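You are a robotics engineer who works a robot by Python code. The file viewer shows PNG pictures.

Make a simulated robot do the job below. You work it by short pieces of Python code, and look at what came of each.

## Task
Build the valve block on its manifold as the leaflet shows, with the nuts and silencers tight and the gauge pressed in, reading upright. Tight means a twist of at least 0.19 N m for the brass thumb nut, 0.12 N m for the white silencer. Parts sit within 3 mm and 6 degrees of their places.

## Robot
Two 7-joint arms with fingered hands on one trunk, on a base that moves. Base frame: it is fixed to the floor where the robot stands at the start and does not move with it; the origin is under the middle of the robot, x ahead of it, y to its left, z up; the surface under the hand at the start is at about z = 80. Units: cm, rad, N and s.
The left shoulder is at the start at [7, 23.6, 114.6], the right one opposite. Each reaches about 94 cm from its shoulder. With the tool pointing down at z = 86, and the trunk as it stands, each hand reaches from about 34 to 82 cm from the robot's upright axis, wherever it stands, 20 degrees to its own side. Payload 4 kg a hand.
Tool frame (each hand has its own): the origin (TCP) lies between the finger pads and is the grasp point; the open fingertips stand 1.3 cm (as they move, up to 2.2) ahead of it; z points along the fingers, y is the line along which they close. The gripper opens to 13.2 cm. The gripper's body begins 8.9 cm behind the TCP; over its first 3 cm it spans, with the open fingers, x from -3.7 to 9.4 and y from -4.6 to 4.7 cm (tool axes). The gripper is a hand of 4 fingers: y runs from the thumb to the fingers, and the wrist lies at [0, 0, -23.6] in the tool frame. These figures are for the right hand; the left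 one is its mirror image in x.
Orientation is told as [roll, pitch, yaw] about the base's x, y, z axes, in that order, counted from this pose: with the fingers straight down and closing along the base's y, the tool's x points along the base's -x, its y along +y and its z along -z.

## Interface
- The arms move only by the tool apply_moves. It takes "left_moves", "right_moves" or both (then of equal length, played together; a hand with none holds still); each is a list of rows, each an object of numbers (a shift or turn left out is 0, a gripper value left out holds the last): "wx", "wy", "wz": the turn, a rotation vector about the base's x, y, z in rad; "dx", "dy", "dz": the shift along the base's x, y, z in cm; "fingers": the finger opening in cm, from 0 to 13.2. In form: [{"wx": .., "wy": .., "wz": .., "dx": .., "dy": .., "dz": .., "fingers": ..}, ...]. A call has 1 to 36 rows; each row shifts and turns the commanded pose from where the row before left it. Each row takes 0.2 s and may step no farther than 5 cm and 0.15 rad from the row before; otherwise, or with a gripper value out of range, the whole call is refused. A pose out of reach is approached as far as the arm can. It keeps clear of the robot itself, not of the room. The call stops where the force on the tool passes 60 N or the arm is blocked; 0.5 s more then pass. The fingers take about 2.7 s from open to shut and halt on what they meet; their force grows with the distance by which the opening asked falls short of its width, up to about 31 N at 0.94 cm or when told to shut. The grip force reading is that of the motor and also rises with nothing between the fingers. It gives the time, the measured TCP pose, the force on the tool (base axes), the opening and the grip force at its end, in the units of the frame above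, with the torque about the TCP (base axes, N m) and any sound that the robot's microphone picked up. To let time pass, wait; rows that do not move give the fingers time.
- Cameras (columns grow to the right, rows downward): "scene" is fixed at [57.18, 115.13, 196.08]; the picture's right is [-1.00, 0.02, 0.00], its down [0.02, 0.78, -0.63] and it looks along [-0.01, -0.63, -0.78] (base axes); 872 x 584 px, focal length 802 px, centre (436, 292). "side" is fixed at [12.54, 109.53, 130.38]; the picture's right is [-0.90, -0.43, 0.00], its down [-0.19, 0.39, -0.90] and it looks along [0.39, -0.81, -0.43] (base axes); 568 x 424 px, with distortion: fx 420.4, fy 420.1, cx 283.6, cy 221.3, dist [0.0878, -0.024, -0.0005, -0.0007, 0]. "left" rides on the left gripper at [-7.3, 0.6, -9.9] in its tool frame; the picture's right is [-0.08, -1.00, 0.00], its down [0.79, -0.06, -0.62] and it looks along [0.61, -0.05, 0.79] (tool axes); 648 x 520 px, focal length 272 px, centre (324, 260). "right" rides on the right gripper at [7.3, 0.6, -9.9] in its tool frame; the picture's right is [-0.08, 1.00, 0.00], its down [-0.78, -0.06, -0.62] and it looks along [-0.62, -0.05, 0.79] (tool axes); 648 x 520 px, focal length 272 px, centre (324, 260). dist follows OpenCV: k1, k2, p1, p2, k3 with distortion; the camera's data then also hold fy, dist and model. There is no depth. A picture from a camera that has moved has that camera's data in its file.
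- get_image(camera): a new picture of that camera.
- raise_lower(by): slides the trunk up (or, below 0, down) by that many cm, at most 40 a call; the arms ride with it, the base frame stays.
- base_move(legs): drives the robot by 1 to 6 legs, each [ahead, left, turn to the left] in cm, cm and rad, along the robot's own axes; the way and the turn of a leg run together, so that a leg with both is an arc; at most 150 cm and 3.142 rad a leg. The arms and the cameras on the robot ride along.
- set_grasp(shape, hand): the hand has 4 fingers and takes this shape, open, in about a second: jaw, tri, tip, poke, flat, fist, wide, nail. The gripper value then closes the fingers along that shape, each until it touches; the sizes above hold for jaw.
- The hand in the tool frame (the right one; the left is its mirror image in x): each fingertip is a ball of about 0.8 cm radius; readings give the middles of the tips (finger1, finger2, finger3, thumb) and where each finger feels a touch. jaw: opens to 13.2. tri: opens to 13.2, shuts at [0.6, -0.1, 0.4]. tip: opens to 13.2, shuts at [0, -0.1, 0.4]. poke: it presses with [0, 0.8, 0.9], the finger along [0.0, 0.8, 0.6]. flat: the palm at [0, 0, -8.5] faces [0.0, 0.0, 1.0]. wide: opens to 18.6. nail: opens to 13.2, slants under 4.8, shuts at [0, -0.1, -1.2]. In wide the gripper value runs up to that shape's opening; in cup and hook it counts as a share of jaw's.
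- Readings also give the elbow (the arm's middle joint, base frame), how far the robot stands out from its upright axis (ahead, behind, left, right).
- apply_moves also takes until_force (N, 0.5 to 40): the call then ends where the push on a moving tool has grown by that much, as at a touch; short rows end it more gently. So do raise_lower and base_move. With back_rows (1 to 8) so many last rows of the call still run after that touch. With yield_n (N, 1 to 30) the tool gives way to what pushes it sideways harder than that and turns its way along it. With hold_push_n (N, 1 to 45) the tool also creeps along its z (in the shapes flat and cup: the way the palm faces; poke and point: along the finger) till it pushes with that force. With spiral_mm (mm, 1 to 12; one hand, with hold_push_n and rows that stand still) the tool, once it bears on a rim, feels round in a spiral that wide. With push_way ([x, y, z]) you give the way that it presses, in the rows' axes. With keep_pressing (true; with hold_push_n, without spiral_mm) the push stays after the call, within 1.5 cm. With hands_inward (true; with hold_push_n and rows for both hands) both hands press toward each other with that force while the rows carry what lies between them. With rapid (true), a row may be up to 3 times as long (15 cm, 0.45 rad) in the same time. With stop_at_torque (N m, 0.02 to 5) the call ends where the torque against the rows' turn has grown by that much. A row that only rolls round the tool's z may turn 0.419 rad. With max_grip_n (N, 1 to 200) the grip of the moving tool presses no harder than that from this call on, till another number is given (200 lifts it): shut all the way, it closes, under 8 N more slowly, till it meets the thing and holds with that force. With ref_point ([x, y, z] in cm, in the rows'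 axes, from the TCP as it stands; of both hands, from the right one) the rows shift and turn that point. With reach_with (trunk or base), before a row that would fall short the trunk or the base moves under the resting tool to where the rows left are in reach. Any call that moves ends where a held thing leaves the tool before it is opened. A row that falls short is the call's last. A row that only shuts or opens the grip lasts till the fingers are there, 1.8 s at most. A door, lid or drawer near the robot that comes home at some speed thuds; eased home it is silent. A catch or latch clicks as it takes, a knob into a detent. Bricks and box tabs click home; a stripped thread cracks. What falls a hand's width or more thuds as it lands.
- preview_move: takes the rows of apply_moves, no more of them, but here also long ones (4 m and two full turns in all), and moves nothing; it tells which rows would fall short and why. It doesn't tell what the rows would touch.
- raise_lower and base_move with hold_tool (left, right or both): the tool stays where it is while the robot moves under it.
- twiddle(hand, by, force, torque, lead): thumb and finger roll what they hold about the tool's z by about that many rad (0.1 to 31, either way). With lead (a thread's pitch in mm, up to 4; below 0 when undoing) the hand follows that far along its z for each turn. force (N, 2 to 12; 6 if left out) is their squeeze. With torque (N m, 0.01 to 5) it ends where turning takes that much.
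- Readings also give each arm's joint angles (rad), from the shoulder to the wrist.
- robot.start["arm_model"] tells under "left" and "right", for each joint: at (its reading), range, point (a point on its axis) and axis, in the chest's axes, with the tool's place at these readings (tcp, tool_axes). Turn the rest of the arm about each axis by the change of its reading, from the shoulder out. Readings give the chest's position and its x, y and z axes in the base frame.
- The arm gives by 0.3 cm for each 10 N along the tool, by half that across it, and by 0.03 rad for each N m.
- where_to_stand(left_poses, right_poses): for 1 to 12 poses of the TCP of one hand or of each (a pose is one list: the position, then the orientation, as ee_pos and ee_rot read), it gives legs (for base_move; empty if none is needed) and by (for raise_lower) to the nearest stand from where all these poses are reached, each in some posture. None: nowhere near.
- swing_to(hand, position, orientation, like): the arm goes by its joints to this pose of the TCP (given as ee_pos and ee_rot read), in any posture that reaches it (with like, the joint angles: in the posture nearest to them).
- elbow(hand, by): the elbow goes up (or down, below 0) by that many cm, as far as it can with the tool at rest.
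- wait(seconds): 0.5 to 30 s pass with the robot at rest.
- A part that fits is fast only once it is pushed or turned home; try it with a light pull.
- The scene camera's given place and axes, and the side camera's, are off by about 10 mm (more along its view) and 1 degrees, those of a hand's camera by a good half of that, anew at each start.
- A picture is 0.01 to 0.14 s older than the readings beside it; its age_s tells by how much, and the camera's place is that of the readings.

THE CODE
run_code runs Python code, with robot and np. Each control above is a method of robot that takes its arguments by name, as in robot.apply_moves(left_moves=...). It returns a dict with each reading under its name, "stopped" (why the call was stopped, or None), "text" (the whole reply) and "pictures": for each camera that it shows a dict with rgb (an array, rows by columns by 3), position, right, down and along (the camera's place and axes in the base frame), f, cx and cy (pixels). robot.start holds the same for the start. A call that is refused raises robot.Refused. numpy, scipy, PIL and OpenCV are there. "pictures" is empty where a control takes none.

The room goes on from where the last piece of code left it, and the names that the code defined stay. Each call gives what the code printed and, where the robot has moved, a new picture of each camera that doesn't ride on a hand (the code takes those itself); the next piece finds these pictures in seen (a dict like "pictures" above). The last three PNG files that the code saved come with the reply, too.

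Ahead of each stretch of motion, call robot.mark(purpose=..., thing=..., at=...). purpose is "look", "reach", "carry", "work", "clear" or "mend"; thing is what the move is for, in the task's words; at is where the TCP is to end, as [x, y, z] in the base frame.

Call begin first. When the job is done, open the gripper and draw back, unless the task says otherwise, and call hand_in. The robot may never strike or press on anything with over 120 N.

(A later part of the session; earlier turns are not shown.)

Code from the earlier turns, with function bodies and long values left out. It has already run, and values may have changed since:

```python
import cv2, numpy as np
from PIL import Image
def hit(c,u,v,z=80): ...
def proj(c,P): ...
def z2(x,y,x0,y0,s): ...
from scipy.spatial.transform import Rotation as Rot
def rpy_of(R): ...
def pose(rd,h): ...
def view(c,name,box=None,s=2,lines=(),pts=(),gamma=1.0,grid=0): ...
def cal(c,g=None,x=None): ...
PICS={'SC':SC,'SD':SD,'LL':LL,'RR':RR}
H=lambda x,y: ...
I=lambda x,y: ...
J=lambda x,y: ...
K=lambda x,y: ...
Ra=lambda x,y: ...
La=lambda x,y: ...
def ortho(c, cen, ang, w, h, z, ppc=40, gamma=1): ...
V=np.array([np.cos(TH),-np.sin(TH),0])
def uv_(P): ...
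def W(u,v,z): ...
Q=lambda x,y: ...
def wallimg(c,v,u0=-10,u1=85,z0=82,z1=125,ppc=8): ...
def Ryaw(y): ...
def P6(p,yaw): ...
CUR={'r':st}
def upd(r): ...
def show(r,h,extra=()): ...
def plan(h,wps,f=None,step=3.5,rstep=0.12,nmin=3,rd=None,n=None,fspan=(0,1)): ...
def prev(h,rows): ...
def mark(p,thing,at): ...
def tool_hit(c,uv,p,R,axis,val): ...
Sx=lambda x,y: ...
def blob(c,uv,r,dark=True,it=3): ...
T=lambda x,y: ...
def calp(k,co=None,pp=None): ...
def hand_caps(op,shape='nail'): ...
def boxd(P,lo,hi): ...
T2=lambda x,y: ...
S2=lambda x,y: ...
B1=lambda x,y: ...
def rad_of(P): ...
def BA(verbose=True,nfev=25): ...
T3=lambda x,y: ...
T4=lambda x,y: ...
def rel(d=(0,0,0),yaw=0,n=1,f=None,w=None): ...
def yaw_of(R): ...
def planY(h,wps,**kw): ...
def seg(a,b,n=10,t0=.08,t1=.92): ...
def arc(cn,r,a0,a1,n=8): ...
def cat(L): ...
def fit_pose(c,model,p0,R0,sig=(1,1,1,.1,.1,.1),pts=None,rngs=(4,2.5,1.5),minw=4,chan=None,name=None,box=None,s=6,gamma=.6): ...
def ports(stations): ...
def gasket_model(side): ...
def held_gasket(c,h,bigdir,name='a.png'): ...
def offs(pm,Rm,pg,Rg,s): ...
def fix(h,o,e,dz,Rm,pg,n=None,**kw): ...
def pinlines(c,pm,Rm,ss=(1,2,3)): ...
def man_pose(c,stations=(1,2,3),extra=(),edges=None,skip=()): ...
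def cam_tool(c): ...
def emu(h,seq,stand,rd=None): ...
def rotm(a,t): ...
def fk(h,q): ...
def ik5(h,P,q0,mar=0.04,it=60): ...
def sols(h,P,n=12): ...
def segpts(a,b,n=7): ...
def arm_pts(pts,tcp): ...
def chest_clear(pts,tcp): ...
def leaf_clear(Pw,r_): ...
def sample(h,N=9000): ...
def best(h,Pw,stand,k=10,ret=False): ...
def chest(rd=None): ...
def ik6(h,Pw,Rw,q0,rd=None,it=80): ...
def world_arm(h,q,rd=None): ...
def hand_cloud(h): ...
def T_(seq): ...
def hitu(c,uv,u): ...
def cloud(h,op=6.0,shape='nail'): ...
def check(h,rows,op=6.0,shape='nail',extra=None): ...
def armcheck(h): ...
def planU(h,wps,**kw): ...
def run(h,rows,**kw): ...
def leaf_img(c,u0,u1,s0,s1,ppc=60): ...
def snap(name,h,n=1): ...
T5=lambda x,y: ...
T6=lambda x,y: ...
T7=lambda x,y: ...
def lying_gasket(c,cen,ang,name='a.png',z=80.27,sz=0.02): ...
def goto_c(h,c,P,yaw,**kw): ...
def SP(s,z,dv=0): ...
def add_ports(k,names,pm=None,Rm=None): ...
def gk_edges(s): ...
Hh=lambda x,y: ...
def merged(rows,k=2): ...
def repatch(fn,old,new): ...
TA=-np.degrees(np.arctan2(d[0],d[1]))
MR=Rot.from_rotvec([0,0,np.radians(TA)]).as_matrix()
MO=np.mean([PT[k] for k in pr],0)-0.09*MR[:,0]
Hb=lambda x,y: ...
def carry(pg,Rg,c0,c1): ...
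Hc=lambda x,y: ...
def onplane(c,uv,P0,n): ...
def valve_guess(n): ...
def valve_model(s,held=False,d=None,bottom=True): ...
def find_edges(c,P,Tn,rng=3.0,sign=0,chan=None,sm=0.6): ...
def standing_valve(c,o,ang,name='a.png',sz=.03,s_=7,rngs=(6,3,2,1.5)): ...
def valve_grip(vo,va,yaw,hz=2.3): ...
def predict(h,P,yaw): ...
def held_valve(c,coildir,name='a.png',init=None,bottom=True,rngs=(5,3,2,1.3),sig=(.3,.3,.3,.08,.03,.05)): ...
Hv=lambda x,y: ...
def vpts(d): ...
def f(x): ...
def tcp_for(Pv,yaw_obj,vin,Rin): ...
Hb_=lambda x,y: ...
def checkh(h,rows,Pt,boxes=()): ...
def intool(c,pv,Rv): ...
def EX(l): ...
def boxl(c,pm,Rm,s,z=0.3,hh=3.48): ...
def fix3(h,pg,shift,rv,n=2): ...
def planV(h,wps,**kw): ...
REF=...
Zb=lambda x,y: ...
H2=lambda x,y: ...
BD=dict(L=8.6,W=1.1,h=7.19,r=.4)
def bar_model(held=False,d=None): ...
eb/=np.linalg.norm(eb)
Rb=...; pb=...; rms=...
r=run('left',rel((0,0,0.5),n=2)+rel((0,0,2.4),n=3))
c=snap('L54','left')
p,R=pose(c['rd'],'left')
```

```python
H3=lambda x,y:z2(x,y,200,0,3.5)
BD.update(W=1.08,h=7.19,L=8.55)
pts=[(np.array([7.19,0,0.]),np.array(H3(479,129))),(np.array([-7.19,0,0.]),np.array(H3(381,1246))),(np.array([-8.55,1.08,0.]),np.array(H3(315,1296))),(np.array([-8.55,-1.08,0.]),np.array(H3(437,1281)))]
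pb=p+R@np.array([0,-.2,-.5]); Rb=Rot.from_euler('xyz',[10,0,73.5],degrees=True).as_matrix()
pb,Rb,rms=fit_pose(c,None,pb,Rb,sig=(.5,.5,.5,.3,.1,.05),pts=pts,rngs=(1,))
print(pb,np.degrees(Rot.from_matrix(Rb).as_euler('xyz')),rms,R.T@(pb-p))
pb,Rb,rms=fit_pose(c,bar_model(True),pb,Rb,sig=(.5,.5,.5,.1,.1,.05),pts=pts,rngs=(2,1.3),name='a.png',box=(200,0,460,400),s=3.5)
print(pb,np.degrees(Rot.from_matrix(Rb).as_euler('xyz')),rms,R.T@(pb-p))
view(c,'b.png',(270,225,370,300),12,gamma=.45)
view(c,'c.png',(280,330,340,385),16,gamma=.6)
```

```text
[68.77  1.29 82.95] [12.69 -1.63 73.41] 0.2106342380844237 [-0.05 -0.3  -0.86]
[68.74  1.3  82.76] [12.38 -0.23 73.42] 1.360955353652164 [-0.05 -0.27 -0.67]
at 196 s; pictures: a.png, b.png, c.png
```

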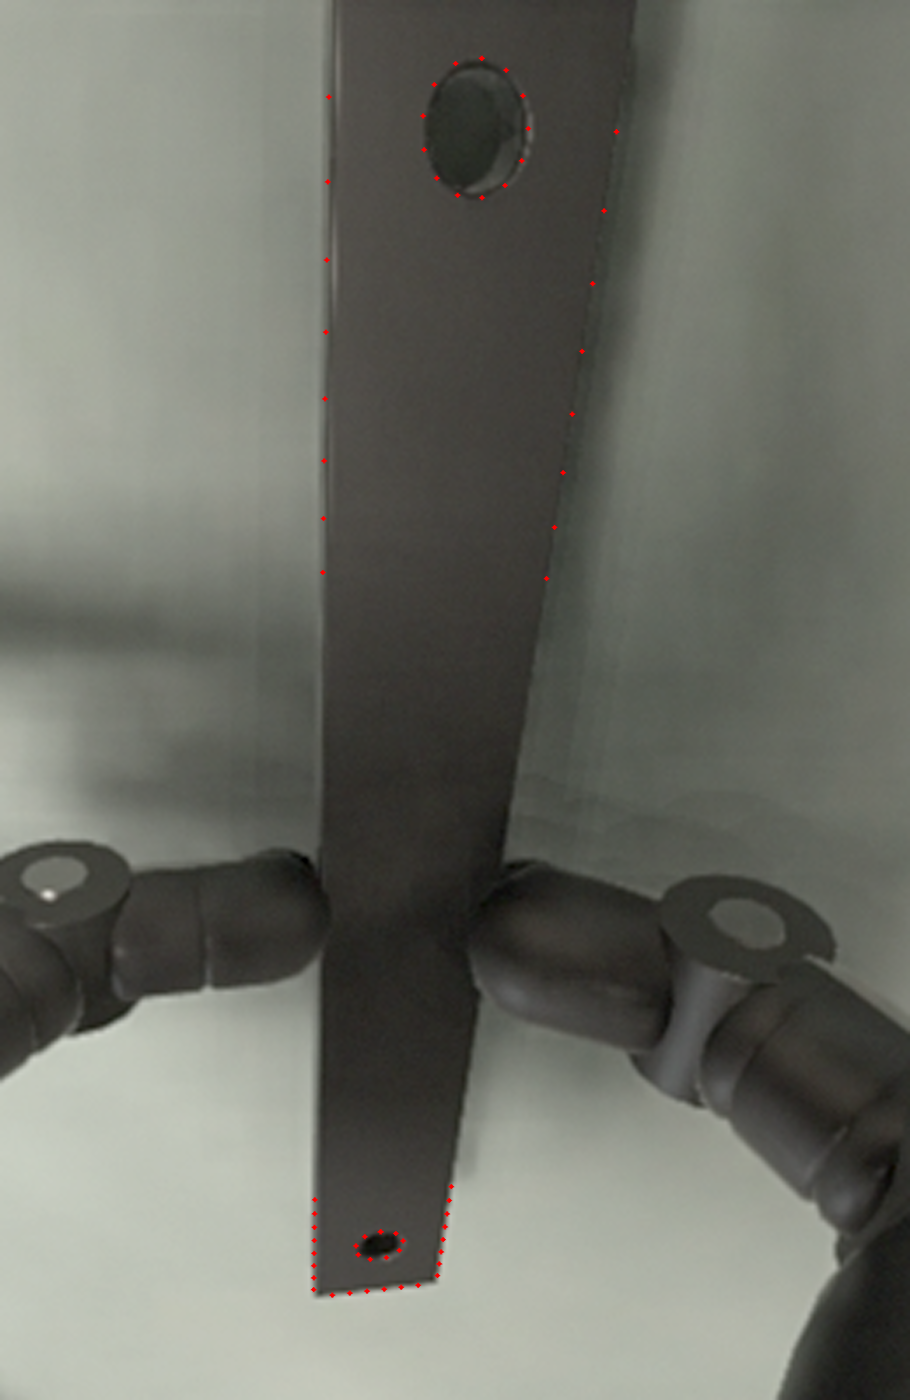

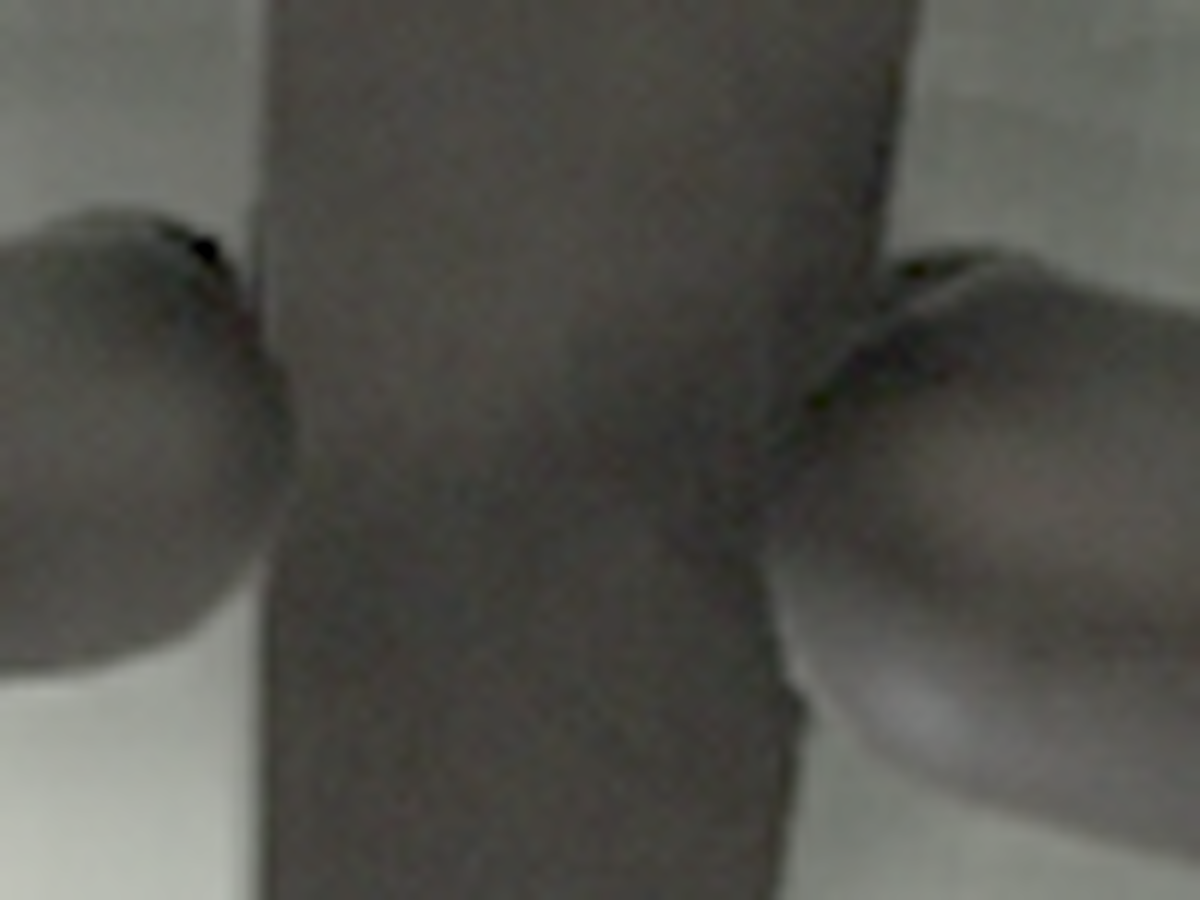

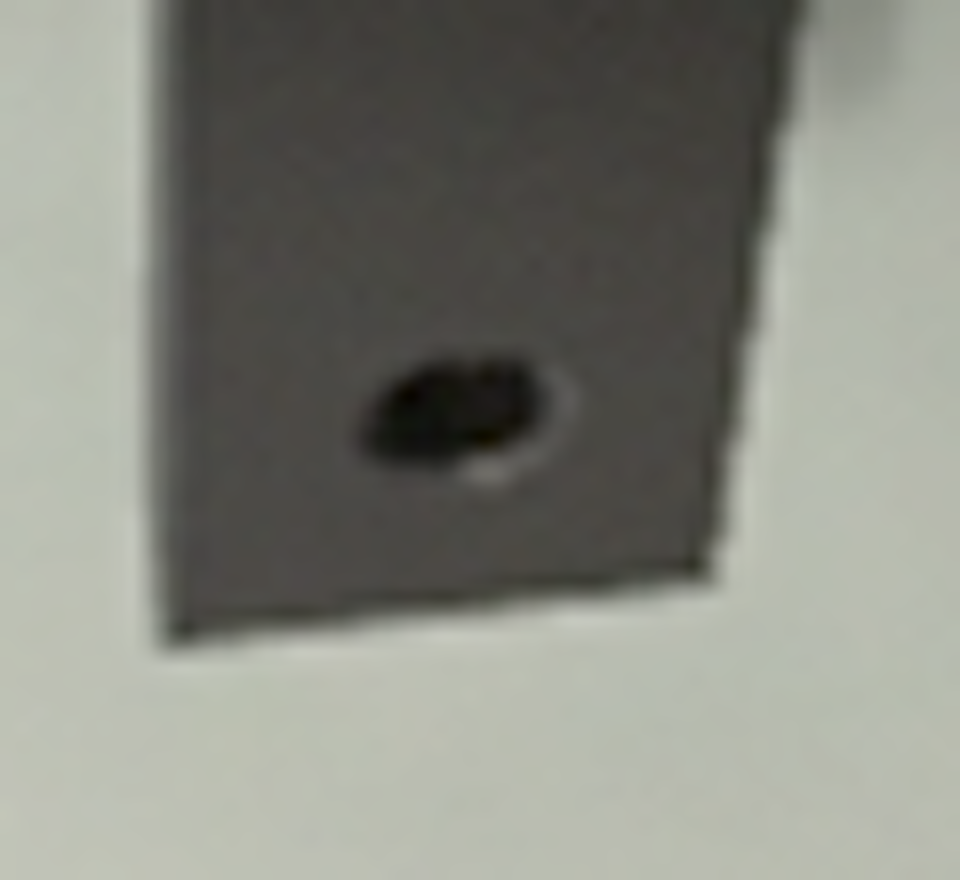

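```python
r=robot.wait(seconds=1.5); upd(r); show(r,'left'); print(r['left_fingertips'])
c0=c; c=snap('L55','left')
pb1,Rb1,rms=fit_pose(c,bar_model(True),pb,Rb,sig=(.5,.5,.5,.1,.1,.05),rngs=(3,2,1.3),name='a.png',box=(200,0,460,400),s=3.5)
print(pb1,np.degrees(Rot.from_matrix(Rb1).as_euler('xyz')),rms,R.T@(pb1-p))
Image.fromarray(np.hstack([view(x,None,(280,330,340,385),10,gamma=.6) for x in (c0,c)])).save('b.png')
```

```text
stopped: None t 197.8 | ee_pos=[68.55, 1.27, 82.06] ee_rot=[0.037, 0.001, 1.284] wrist_force=[0.0, 0.3, -0.3] ft_torque=[-0.03, 0.02, -0.03] opening=1.43 gripper_force=8.1 joint angles=[1.401, 0.023, -2.194, 1.093, -0.941, 0.148, -0.337] elbow=[62.19, 23.41, 129.93]
  > left_touch: [-, [-0.01, 0.94, -0.48], -, [-0.04, -1.32, -0.4]]
[[-2.23, 8.65, 0.04], [0.01, 1.43, -1.01], [2.34, 8.87, -0.09], [0.1, -1.87, -1.27]]
[68.73  1.29 82.74] [10.87 -0.08 73.45] 0.9974022827797361 [-0.05 -0.27 -0.65]
at 198 s; pictures: scene, side, a.png, b.png
```

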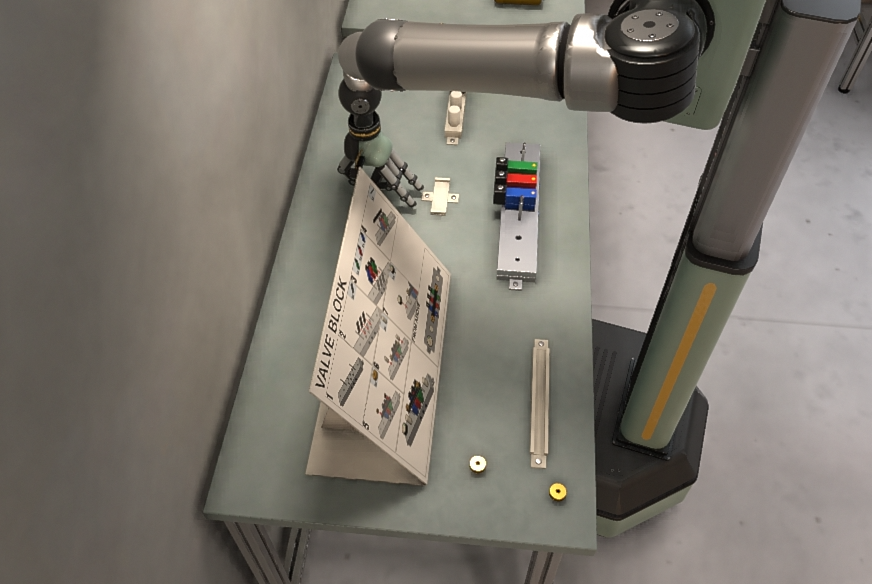

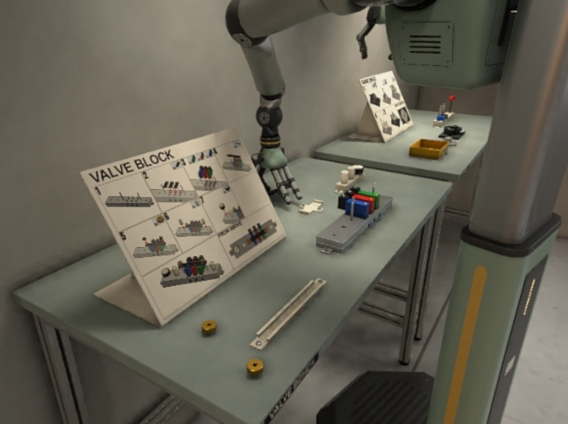

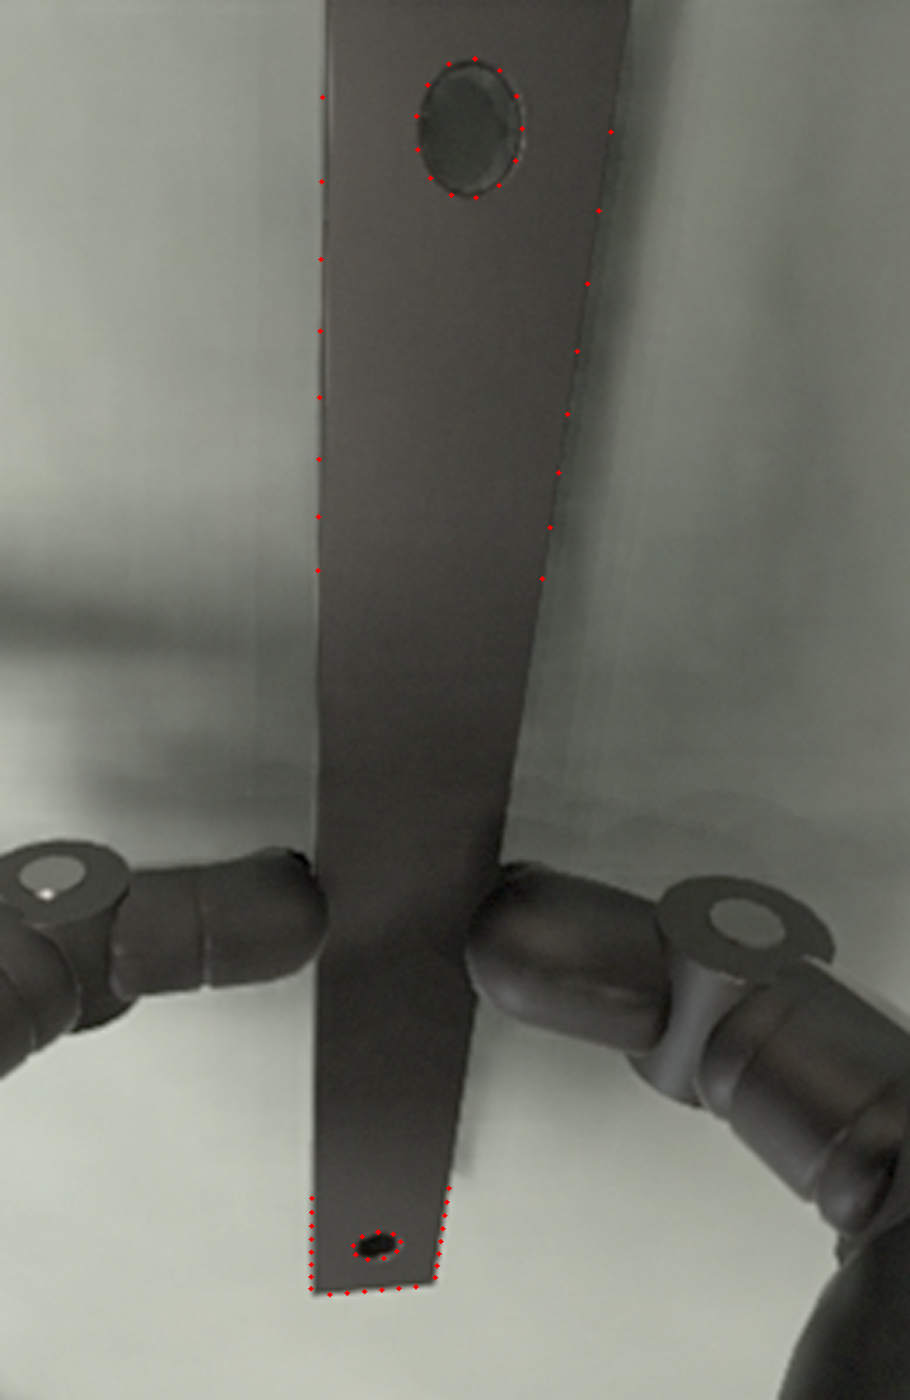

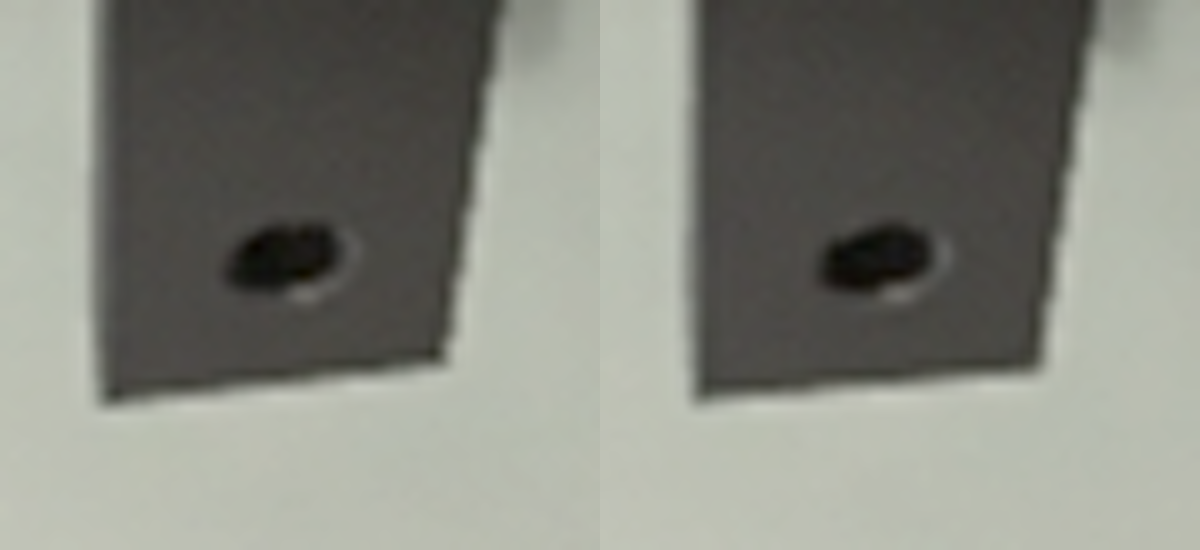

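```python
Hc=lambda x,y:z2(x,y,280,330,10)
pts=[(np.array([-8.55,1.08,0.]),np.array(Hc(96,402))),(np.array([-8.55,-1.08,0.]),np.array(Hc(442,373)))]*2
pb,Rb,rms=fit_pose(c,bar_model(True),pb1,Rb1,sig=(.5,.5,.5,.2,.1,.05),pts=pts,rngs=(2,1.3))
print(pb,np.degrees(Rot.from_matrix(Rb).as_euler('xyz')),rms)
bin_,Rbin=intool(c,pb,Rb); cH=c; print(bin_)
Rt=Rot.from_euler('xyz',[1.5,0,TA+90],degrees=True).as_matrix()@Rbin.T
MOL=MO+MR@np.array([0.05,-0.12,0.02]); Pt_=MOL+[0,0,8.5]-Rt@bin_; print(Pt_,uv_(Pt_),rpy_of(Rt))
p,R=pose(CUR['r'],'left'); Rmid=Rot.from_rotvec(0.6*Rot.from_matrix(Rt@R.T).as_rotvec()).as_matrix()@R
wps=[(p+[-1.5,0,4.5],R),(W(9.2,55,92),Rmid),(Pt_+2.5*V+[0,0,1.5],Rt),(Pt_,Rt)]
rows=plan('left',wps,step=2.4,rstep=.06)
BP=np.array([(x,y,z) for x in np.linspace(-8.6,8.6,25) for y in(-1.1,0,1.1) for z in(0,-.6)]); Pt=bin_+BP@Rbin.T
VB=[((4.1,35.6,80),(13.9,43.8,87.9))]
check('left',rows,1.6,'nail',extra=VB); checkh('left',rows,Pt,VB); t=prev('left',rows)
```

```text
[68.73  1.29 82.74] [10.48 -0.07 73.48] 1.0625288162749045
[-0.05 -0.23 -0.66]
[39.12  4.22 90.81] [ 8.79 38.36 90.81] [-0.12  0.    1.45]
clear {'leaf': (9.4, 6), 'wall': (11.1, 1), 'stud': (4.5, 11), 'man': (8.0, 17), 'extra': (3.1, 17)}
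held clear {'leaf': (10.4, 8), 'wall': (15.1, 1), 'stud': (1.4, 17), 'box': (3.0, 17)}
17 rows: every row is in reach
left fingertips at the last pose, as now bent (base frame): [[30.9, 7.6, 89.8], [37.6, 4.4, 91.6], [30.1, 3.0, 89.9], [40.9, 4.0, 92.4]]
at 198 s; pictures: scene, side
```

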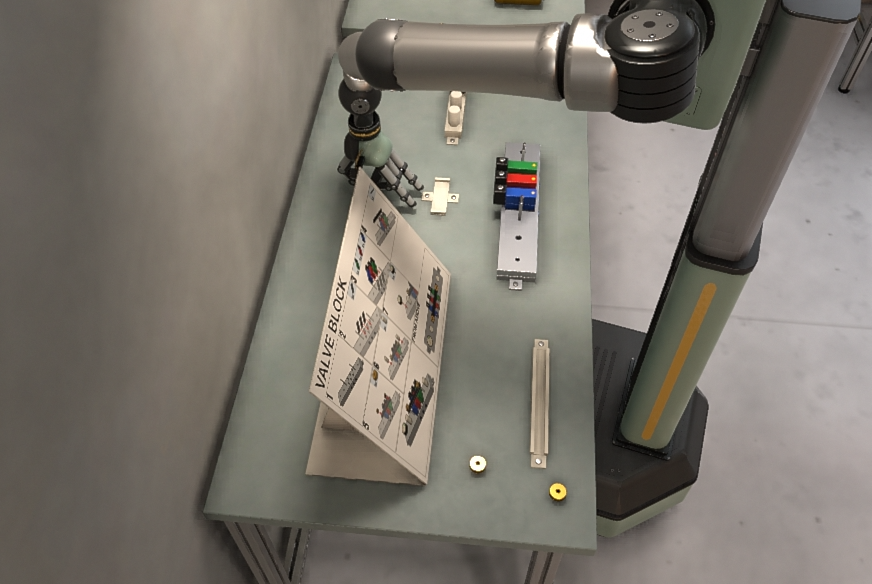

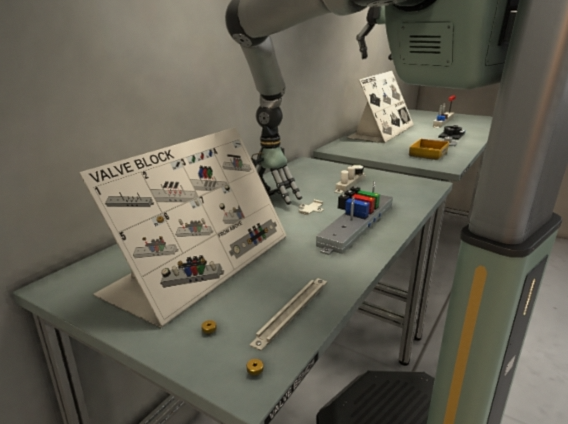

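```python
r=run('left',rows); print(r['left_fingertips'])
c=snap('L56','left'); pb,Rb=carry(pb,Rb,cH,c)
view(c,'a.png',(200,0,460,420),3.3,gamma=.6,pts=list(proj(c,pb+bar_model(True)[0]@Rb.T)))
```

```text
stopped: None t 201.5 | ee_pos=[39.17, 4.14, 90.74] ee_rot=[-0.123, 0.006, 1.445] wrist_force=[0.2, -1.0, -1.2] ft_torque=[0.03, 0.0, 0.0] opening=1.43 gripper_force=8.3 joint angles=[1.506, -0.209, -2.073, 2.066, -1.258, -0.367, 0.925] elbow=[58.73, 15.84, 133.35]
  > left_touch: [-, [0.04, 0.87, -0.55], -, [-0.04, -1.31, -0.37]]
  > left joints allow a turn about the tool's z of: [4.014, -2.094]
[[-2.23, 8.65, 0.04], [0.01, 1.43, -1.01], [2.34, 8.87, -0.09], [0.1, -1.87, -1.27]]
at 202 s; pictures: scene, side, a.png
```

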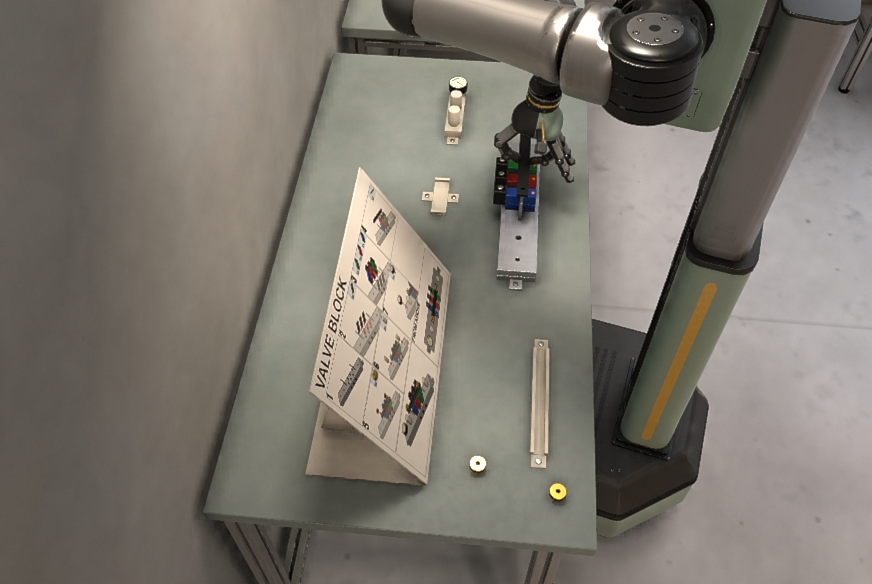

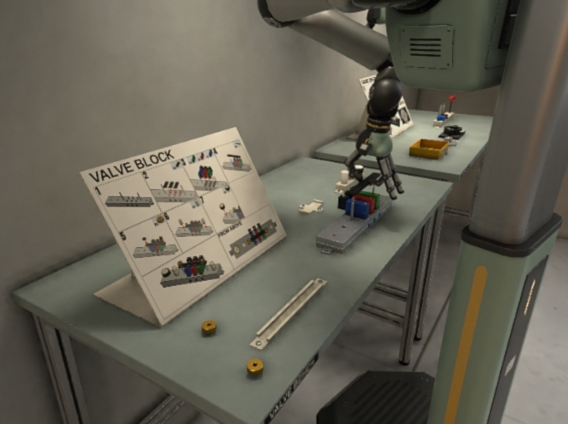

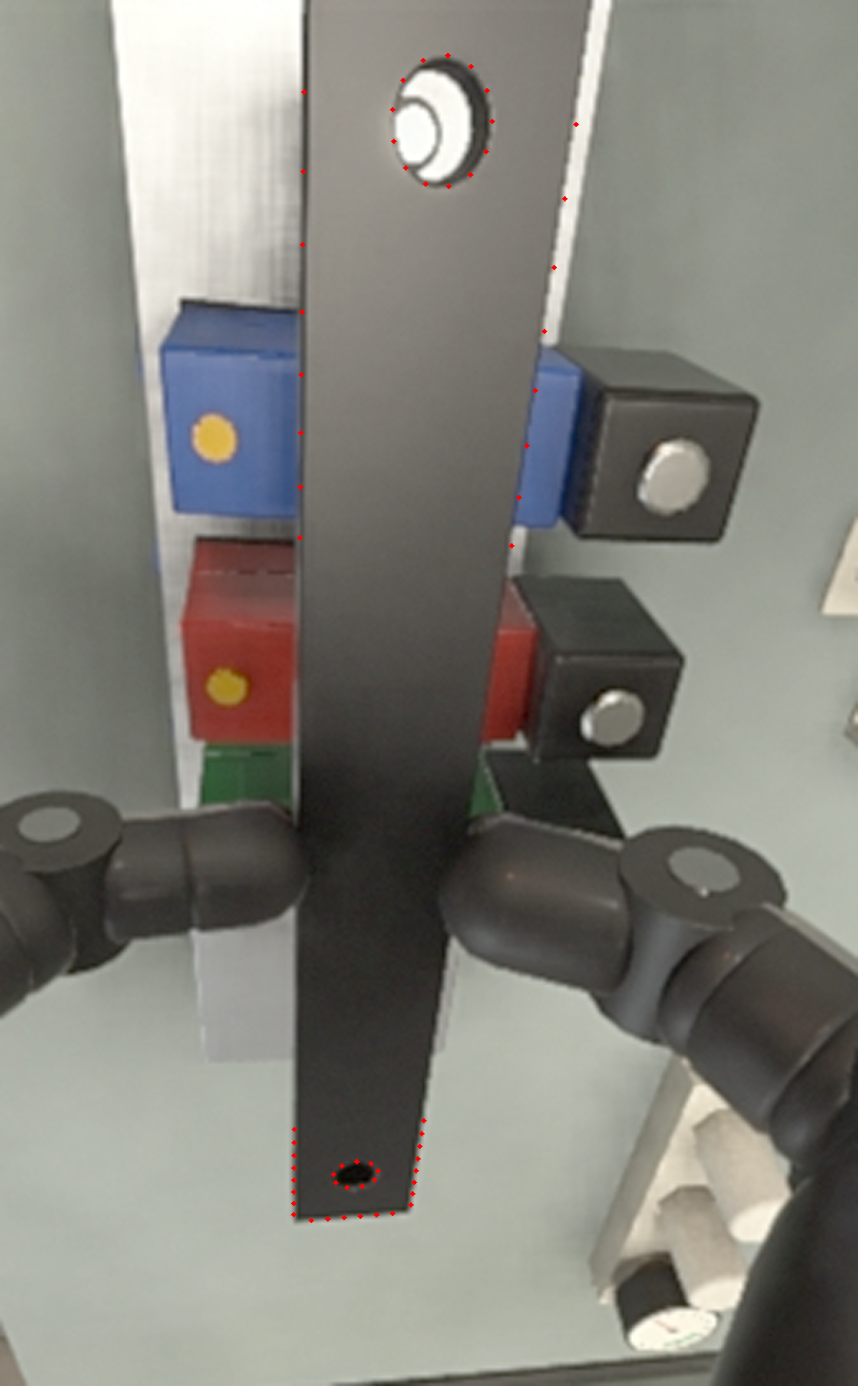

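```python
view(c,'a.png',(300,5,370,70),14,gamma=1.6)
view(c,'b.png',(225,80,445,250),6,gamma=.8)
view(c,'c.png',(250,270,350,385),10,gamma=.6)
```

```text
at 202 s; pictures: a.png, b.png, c.png
```

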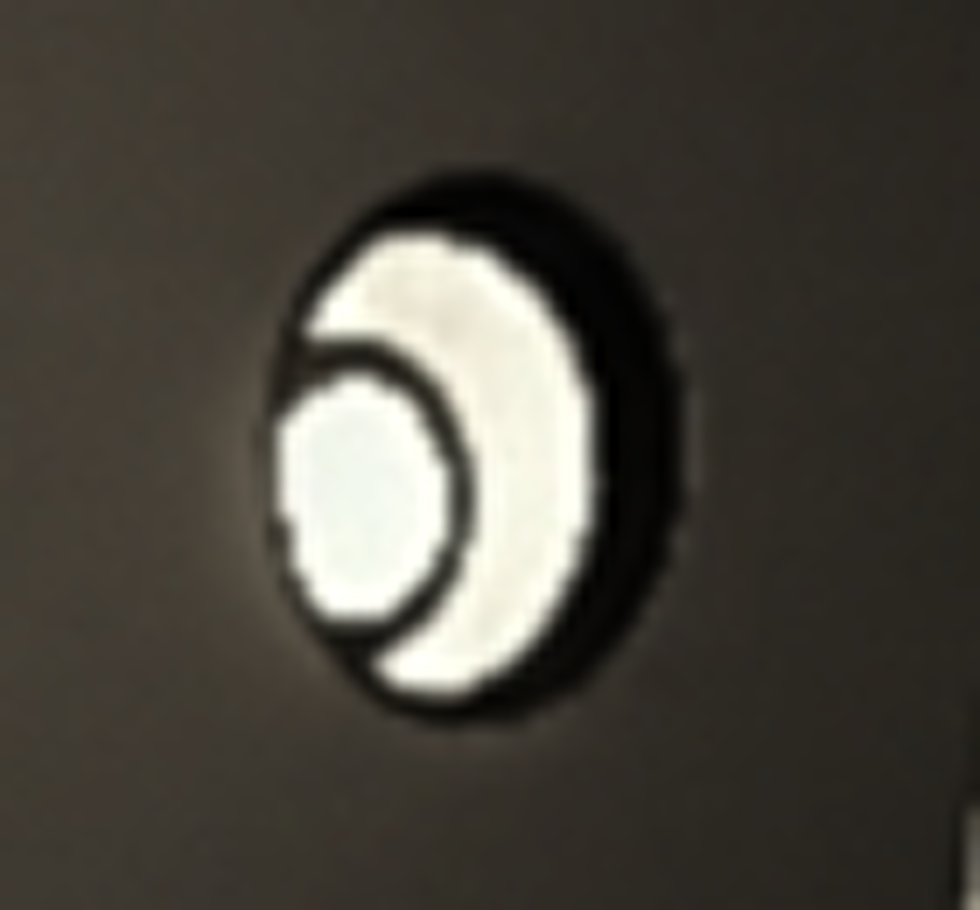

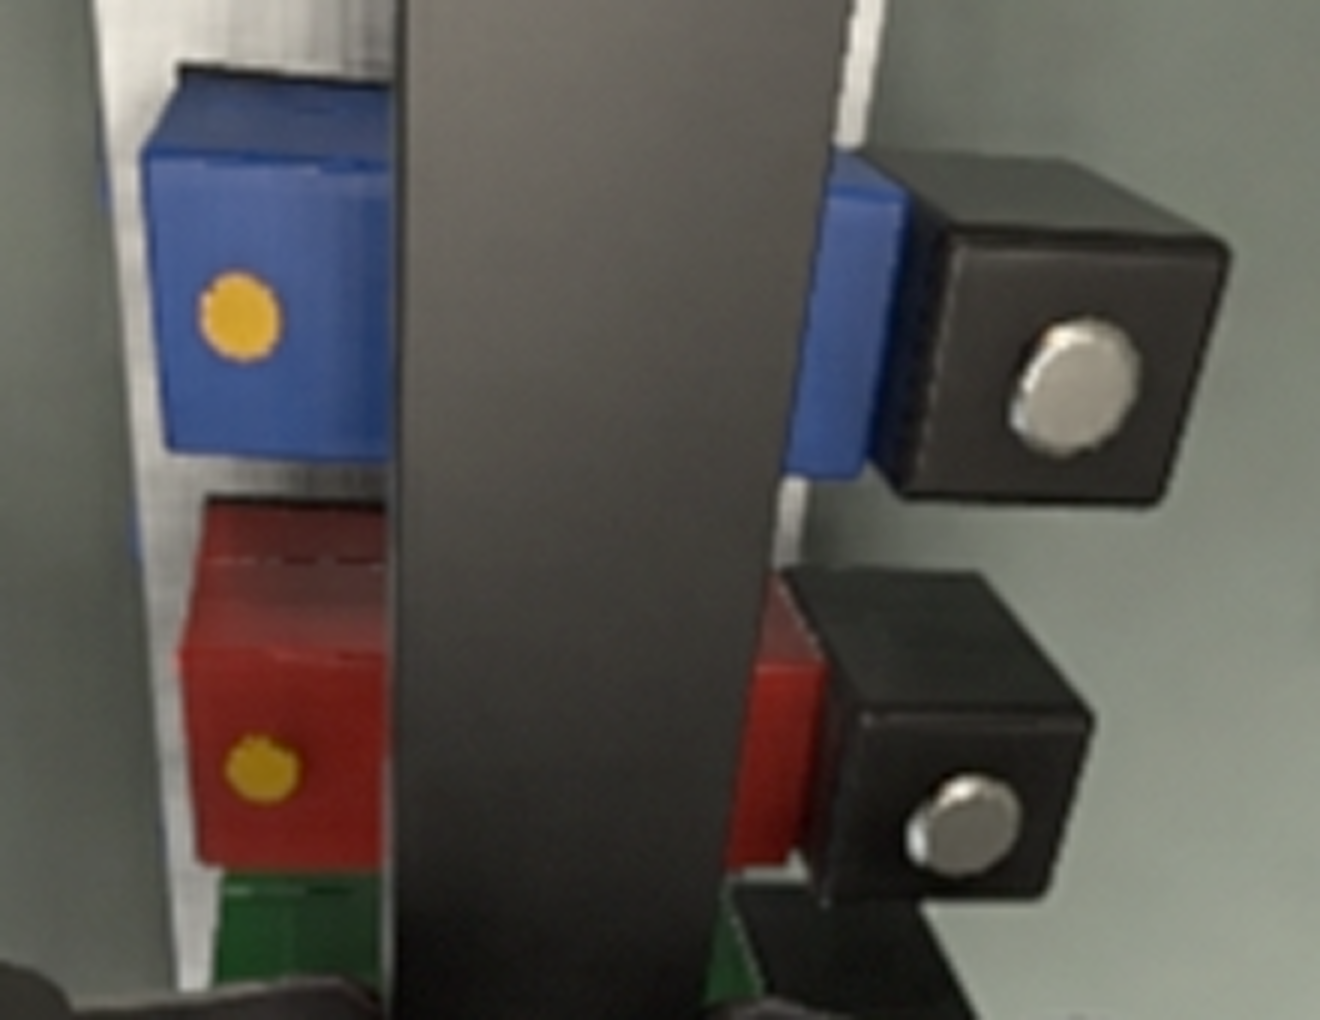

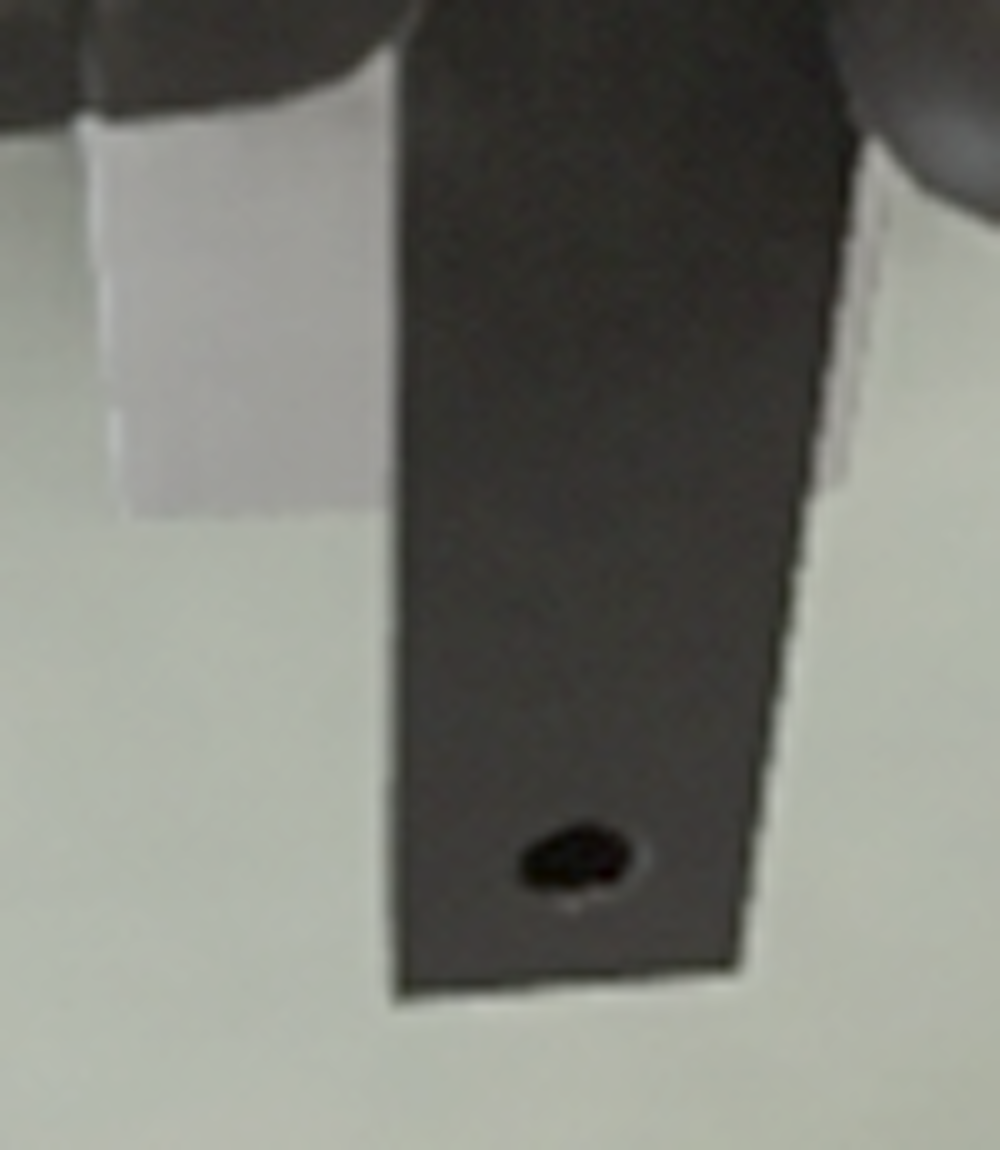

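```python
c42=cal(PICS['L42'])
ex=EX([((0,-7.18,6.5),(379,1323)),(REF[0],(174,613)),(REF[1],(864,699)),(REF[2],(112,73)),(REF[3],(1009,146))]); pm,Rm=man_pose(c42,(),extra=ex)
print([Rm.T@(hit(c42,*Hb_(*q),pm[2])-pm) for q in((243,1277),(597,1297))])
Ha=lambda x,y:z2(x,y,300,5,14); Hb2=lambda x,y:z2(x,y,225,80,6); Hc2=lambda x,y:z2(x,y,250,270,10)
YE=-14.5
def EXP(l): return [(np.array(a,float),np.array(b,float)) for a,b in l]
ME=cat([seg((-3.55,4.5,0),(-3.55,8,0),8),seg((3.55,5,0),(3.55,8,0),8),seg((-3.55,-3,0),(-3.55,3,0),6)])
ex=EXP([((0,7.19,6.5),Ha(362,497))]*2+[(REF[2],Hb2(241,317)),(REF[3],Hb2(1080,388)),(REF[0],Hb2(263,770)),(REF[1],Hb2(968,828))])
pm,Rm=man_pose(c,(),extra=ex,edges=ME)
print([Rm.T@(hit(c,*Hc2(*q),pm[2])-pm) for q in((118,520),(845,487))])
for P,px in ex: print(P,proj(c,pm+Rm@P)-px)
pts=EXP([((-8.55,1.08,0),Hc2(392,1003)),((-8.55,-1.08,0),Hc2(742,971)),((7.19,0,0),Ha(472,450))])*2
pb,Rb,rms=fit_pose(c,bar_model(True),pb,Rb,sig=(.5,.5,.5,.2,.1,.05),pts=pts,rngs=(2,1.3))
print(np.degrees(Rot.from_matrix(Rb).as_euler('xyz')),rms,intool(c,pb,Rb)[0])
def holes(pm,Rm,pb,Rb):
    out=[Rm.T@(pb+Rb@np.array([s*7.19,0,-.6])-pm)-np.array([0,s*7.19,6.5]) for s in(1,-1)]; print('hole bottoms against stud tips (v,u,z):',out); return out
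holes(pm,Rm,pb,Rb)
```

```text
manifold fit 5 rms 1.26 shift [ 0.04 -0.05  0.02] rot deg [ 0.61  0.04 -0.1 ]
[array([ -3.6 , -14.37,   0.15]), array([  3.6 , -14.28,   0.15])]
manifold fit 6 rms 1.41 shift [-0.05 -0.22  0.1 ] rot deg [-0.98  0.32 -0.11]
[array([ -3.55, -14.06,  -0.26]), array([  3.54, -13.96,  -0.22])]
[0.   7.19 6.5 ] [0.05 0.12]
[0.   7.19 6.5 ] [0.05 0.12]
[-2.2   3.79  3.87] [-0.5  -0.22]
[4.16 3.88 4.81] [-0.96 -1.17]
[-2.2  -0.05  3.87] [-0.54  0.86]
[4.18 0.05 4.81] [ 0.17 -0.62]
[ 1.78  0.86 82.56] 1.2681839282059018 [-0.06 -0.24 -0.55]
hole bottoms against stud tips (v,u,z): [array([-0.02,  0.02,  1.21]), array([-0.08,  0.02,  1.18])]
at 202 s; pictures: none, as the robot has not moved
```

```python
rows=fix3('left',pb,Rm@np.array([0.05,-0.02,-0.5]),np.radians([0,0,0.24]),n=2)+rel((0,0,-1.5),n=5)
r=run('left',rows,until_force=2.5)
cH=c; c=snap('L57','left'); pb1,Rb1=carry(pb,Rb,cH,c)
view(c,'a.png',(200,0,460,420),3.3,gamma=.6,pts=list(proj(c,pb1+bar_model(True)[0]@Rb1.T)))
view(c,'c.png',(250,300,350,385),10,gamma=.6)
```

```text
stopped: None t 203.4 | ee_pos=[39.17, 4.21, 88.89] ee_rot=[-0.121, 0.005, 1.454] wrist_force=[-1.3, 0.7, -1.1] ft_torque=[-0.01, -0.01, -0.08] opening=1.43 gripper_force=8.1 joint angles=[1.468, -0.211, -2.112, 2.021, -1.23, -0.394, 0.894] elbow=[58.19, 16.07, 132.05]
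  > left_touch: [-, [-0.09, 0.94, -0.51], -, [-0.27, -1.26, -0.34]]
  > left joints allow a turn about the tool's z of: [4.014, -2.094]
at 203 s; pictures: scene, side, a.png, c.png
```

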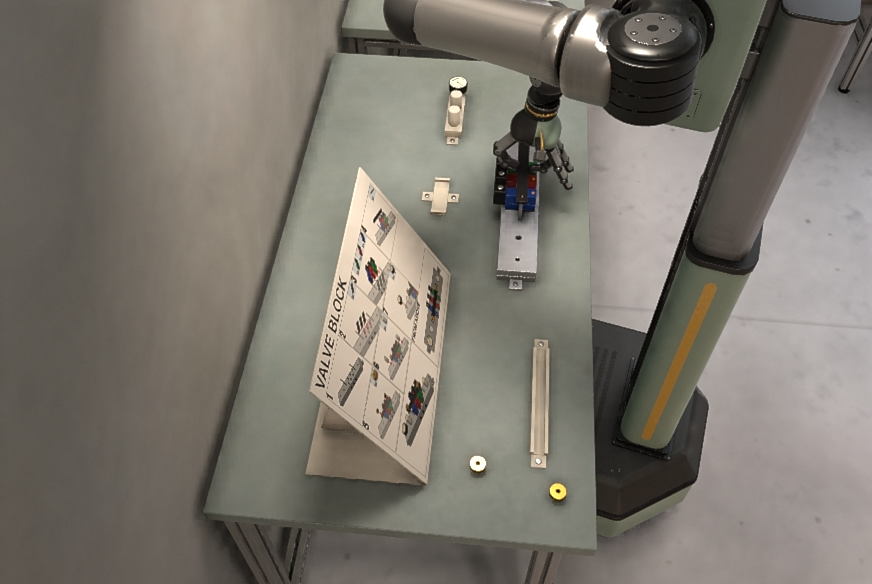

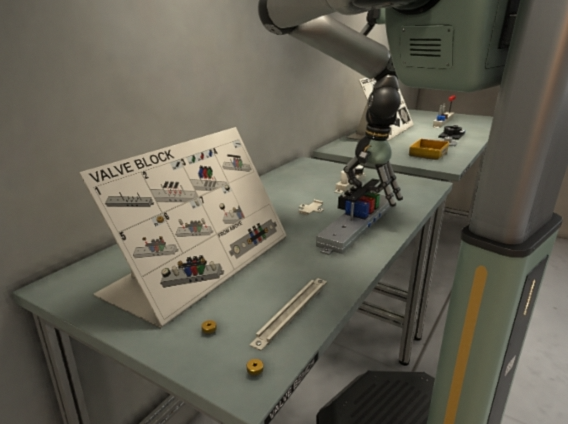

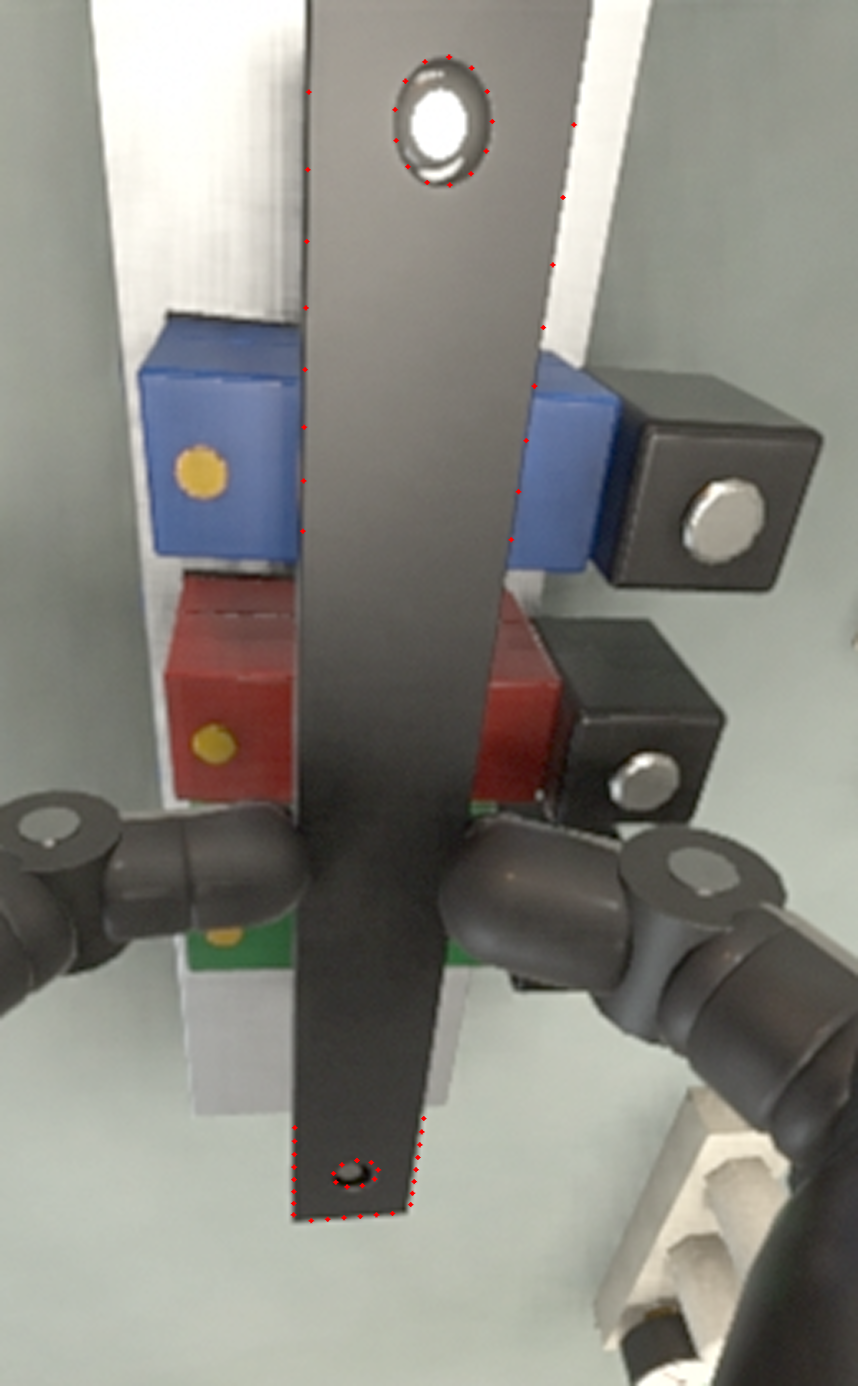

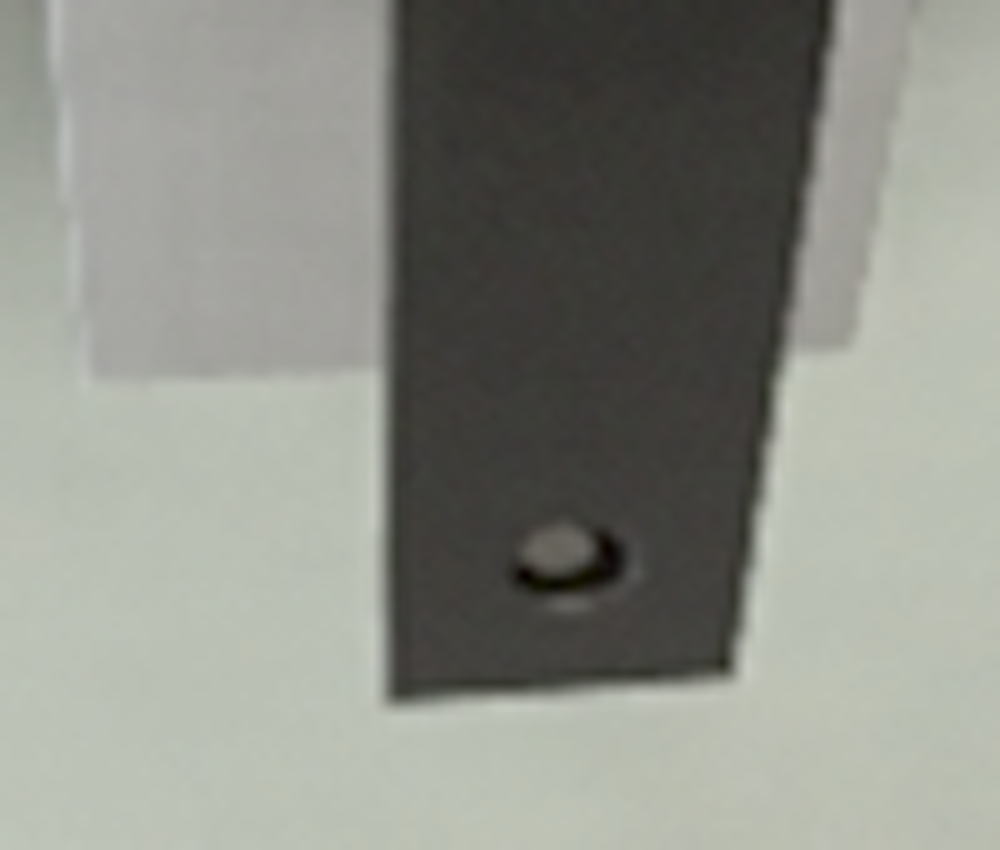

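```python
rows=rel(-0.04*V+[0,0,-0.3],yaw=-0.3)+rel((0,0,-1.7),n=5)
r=run('left',rows,until_force=3)
c=snap('L58','left'); pb1,Rb1=carry(pb,Rb,cH,c)
view(c,'a.png',(200,0,460,420),3.3,gamma=.6,pts=list(proj(c,pb1+bar_model(True)[0]@Rb1.T)))
view(seen['side'],'b.png',(310,170,410,260),10,gamma=.7)
```

```text
stopped: stopped in row 6 (left hand): the force on the tool changed by as much as was asked; the commanded pose now lies on the row's line, as far along as the tool got t 205.4 | ee_pos=[39.18, 4.28, 87.08] ee_rot=[-0.12, 0.004, 1.445] wrist_force=[-1.9, 0.1, -0.6] ft_torque=[0.03, 0.0, 0.02] opening=1.51 gripper_force=7.9 joint angles=[1.433, -0.213, -2.15, 1.981, -1.201, -0.422, 0.85] elbow=[58.2, 16.38, 130.73]
  > left_touch: [-, [0.07, 0.95, -0.5], -, [0.08, -1.2, -0.41]]
  > left joints allow a turn about the tool's z of: [3.84, -2.094]
  > stopped in row 6 (left hand): the force on the tool changed by as much as was asked; the commanded pose now lies on the row's line, as far along as the tool got
at 205 s; pictures: scene, side, a.png, b.png
```

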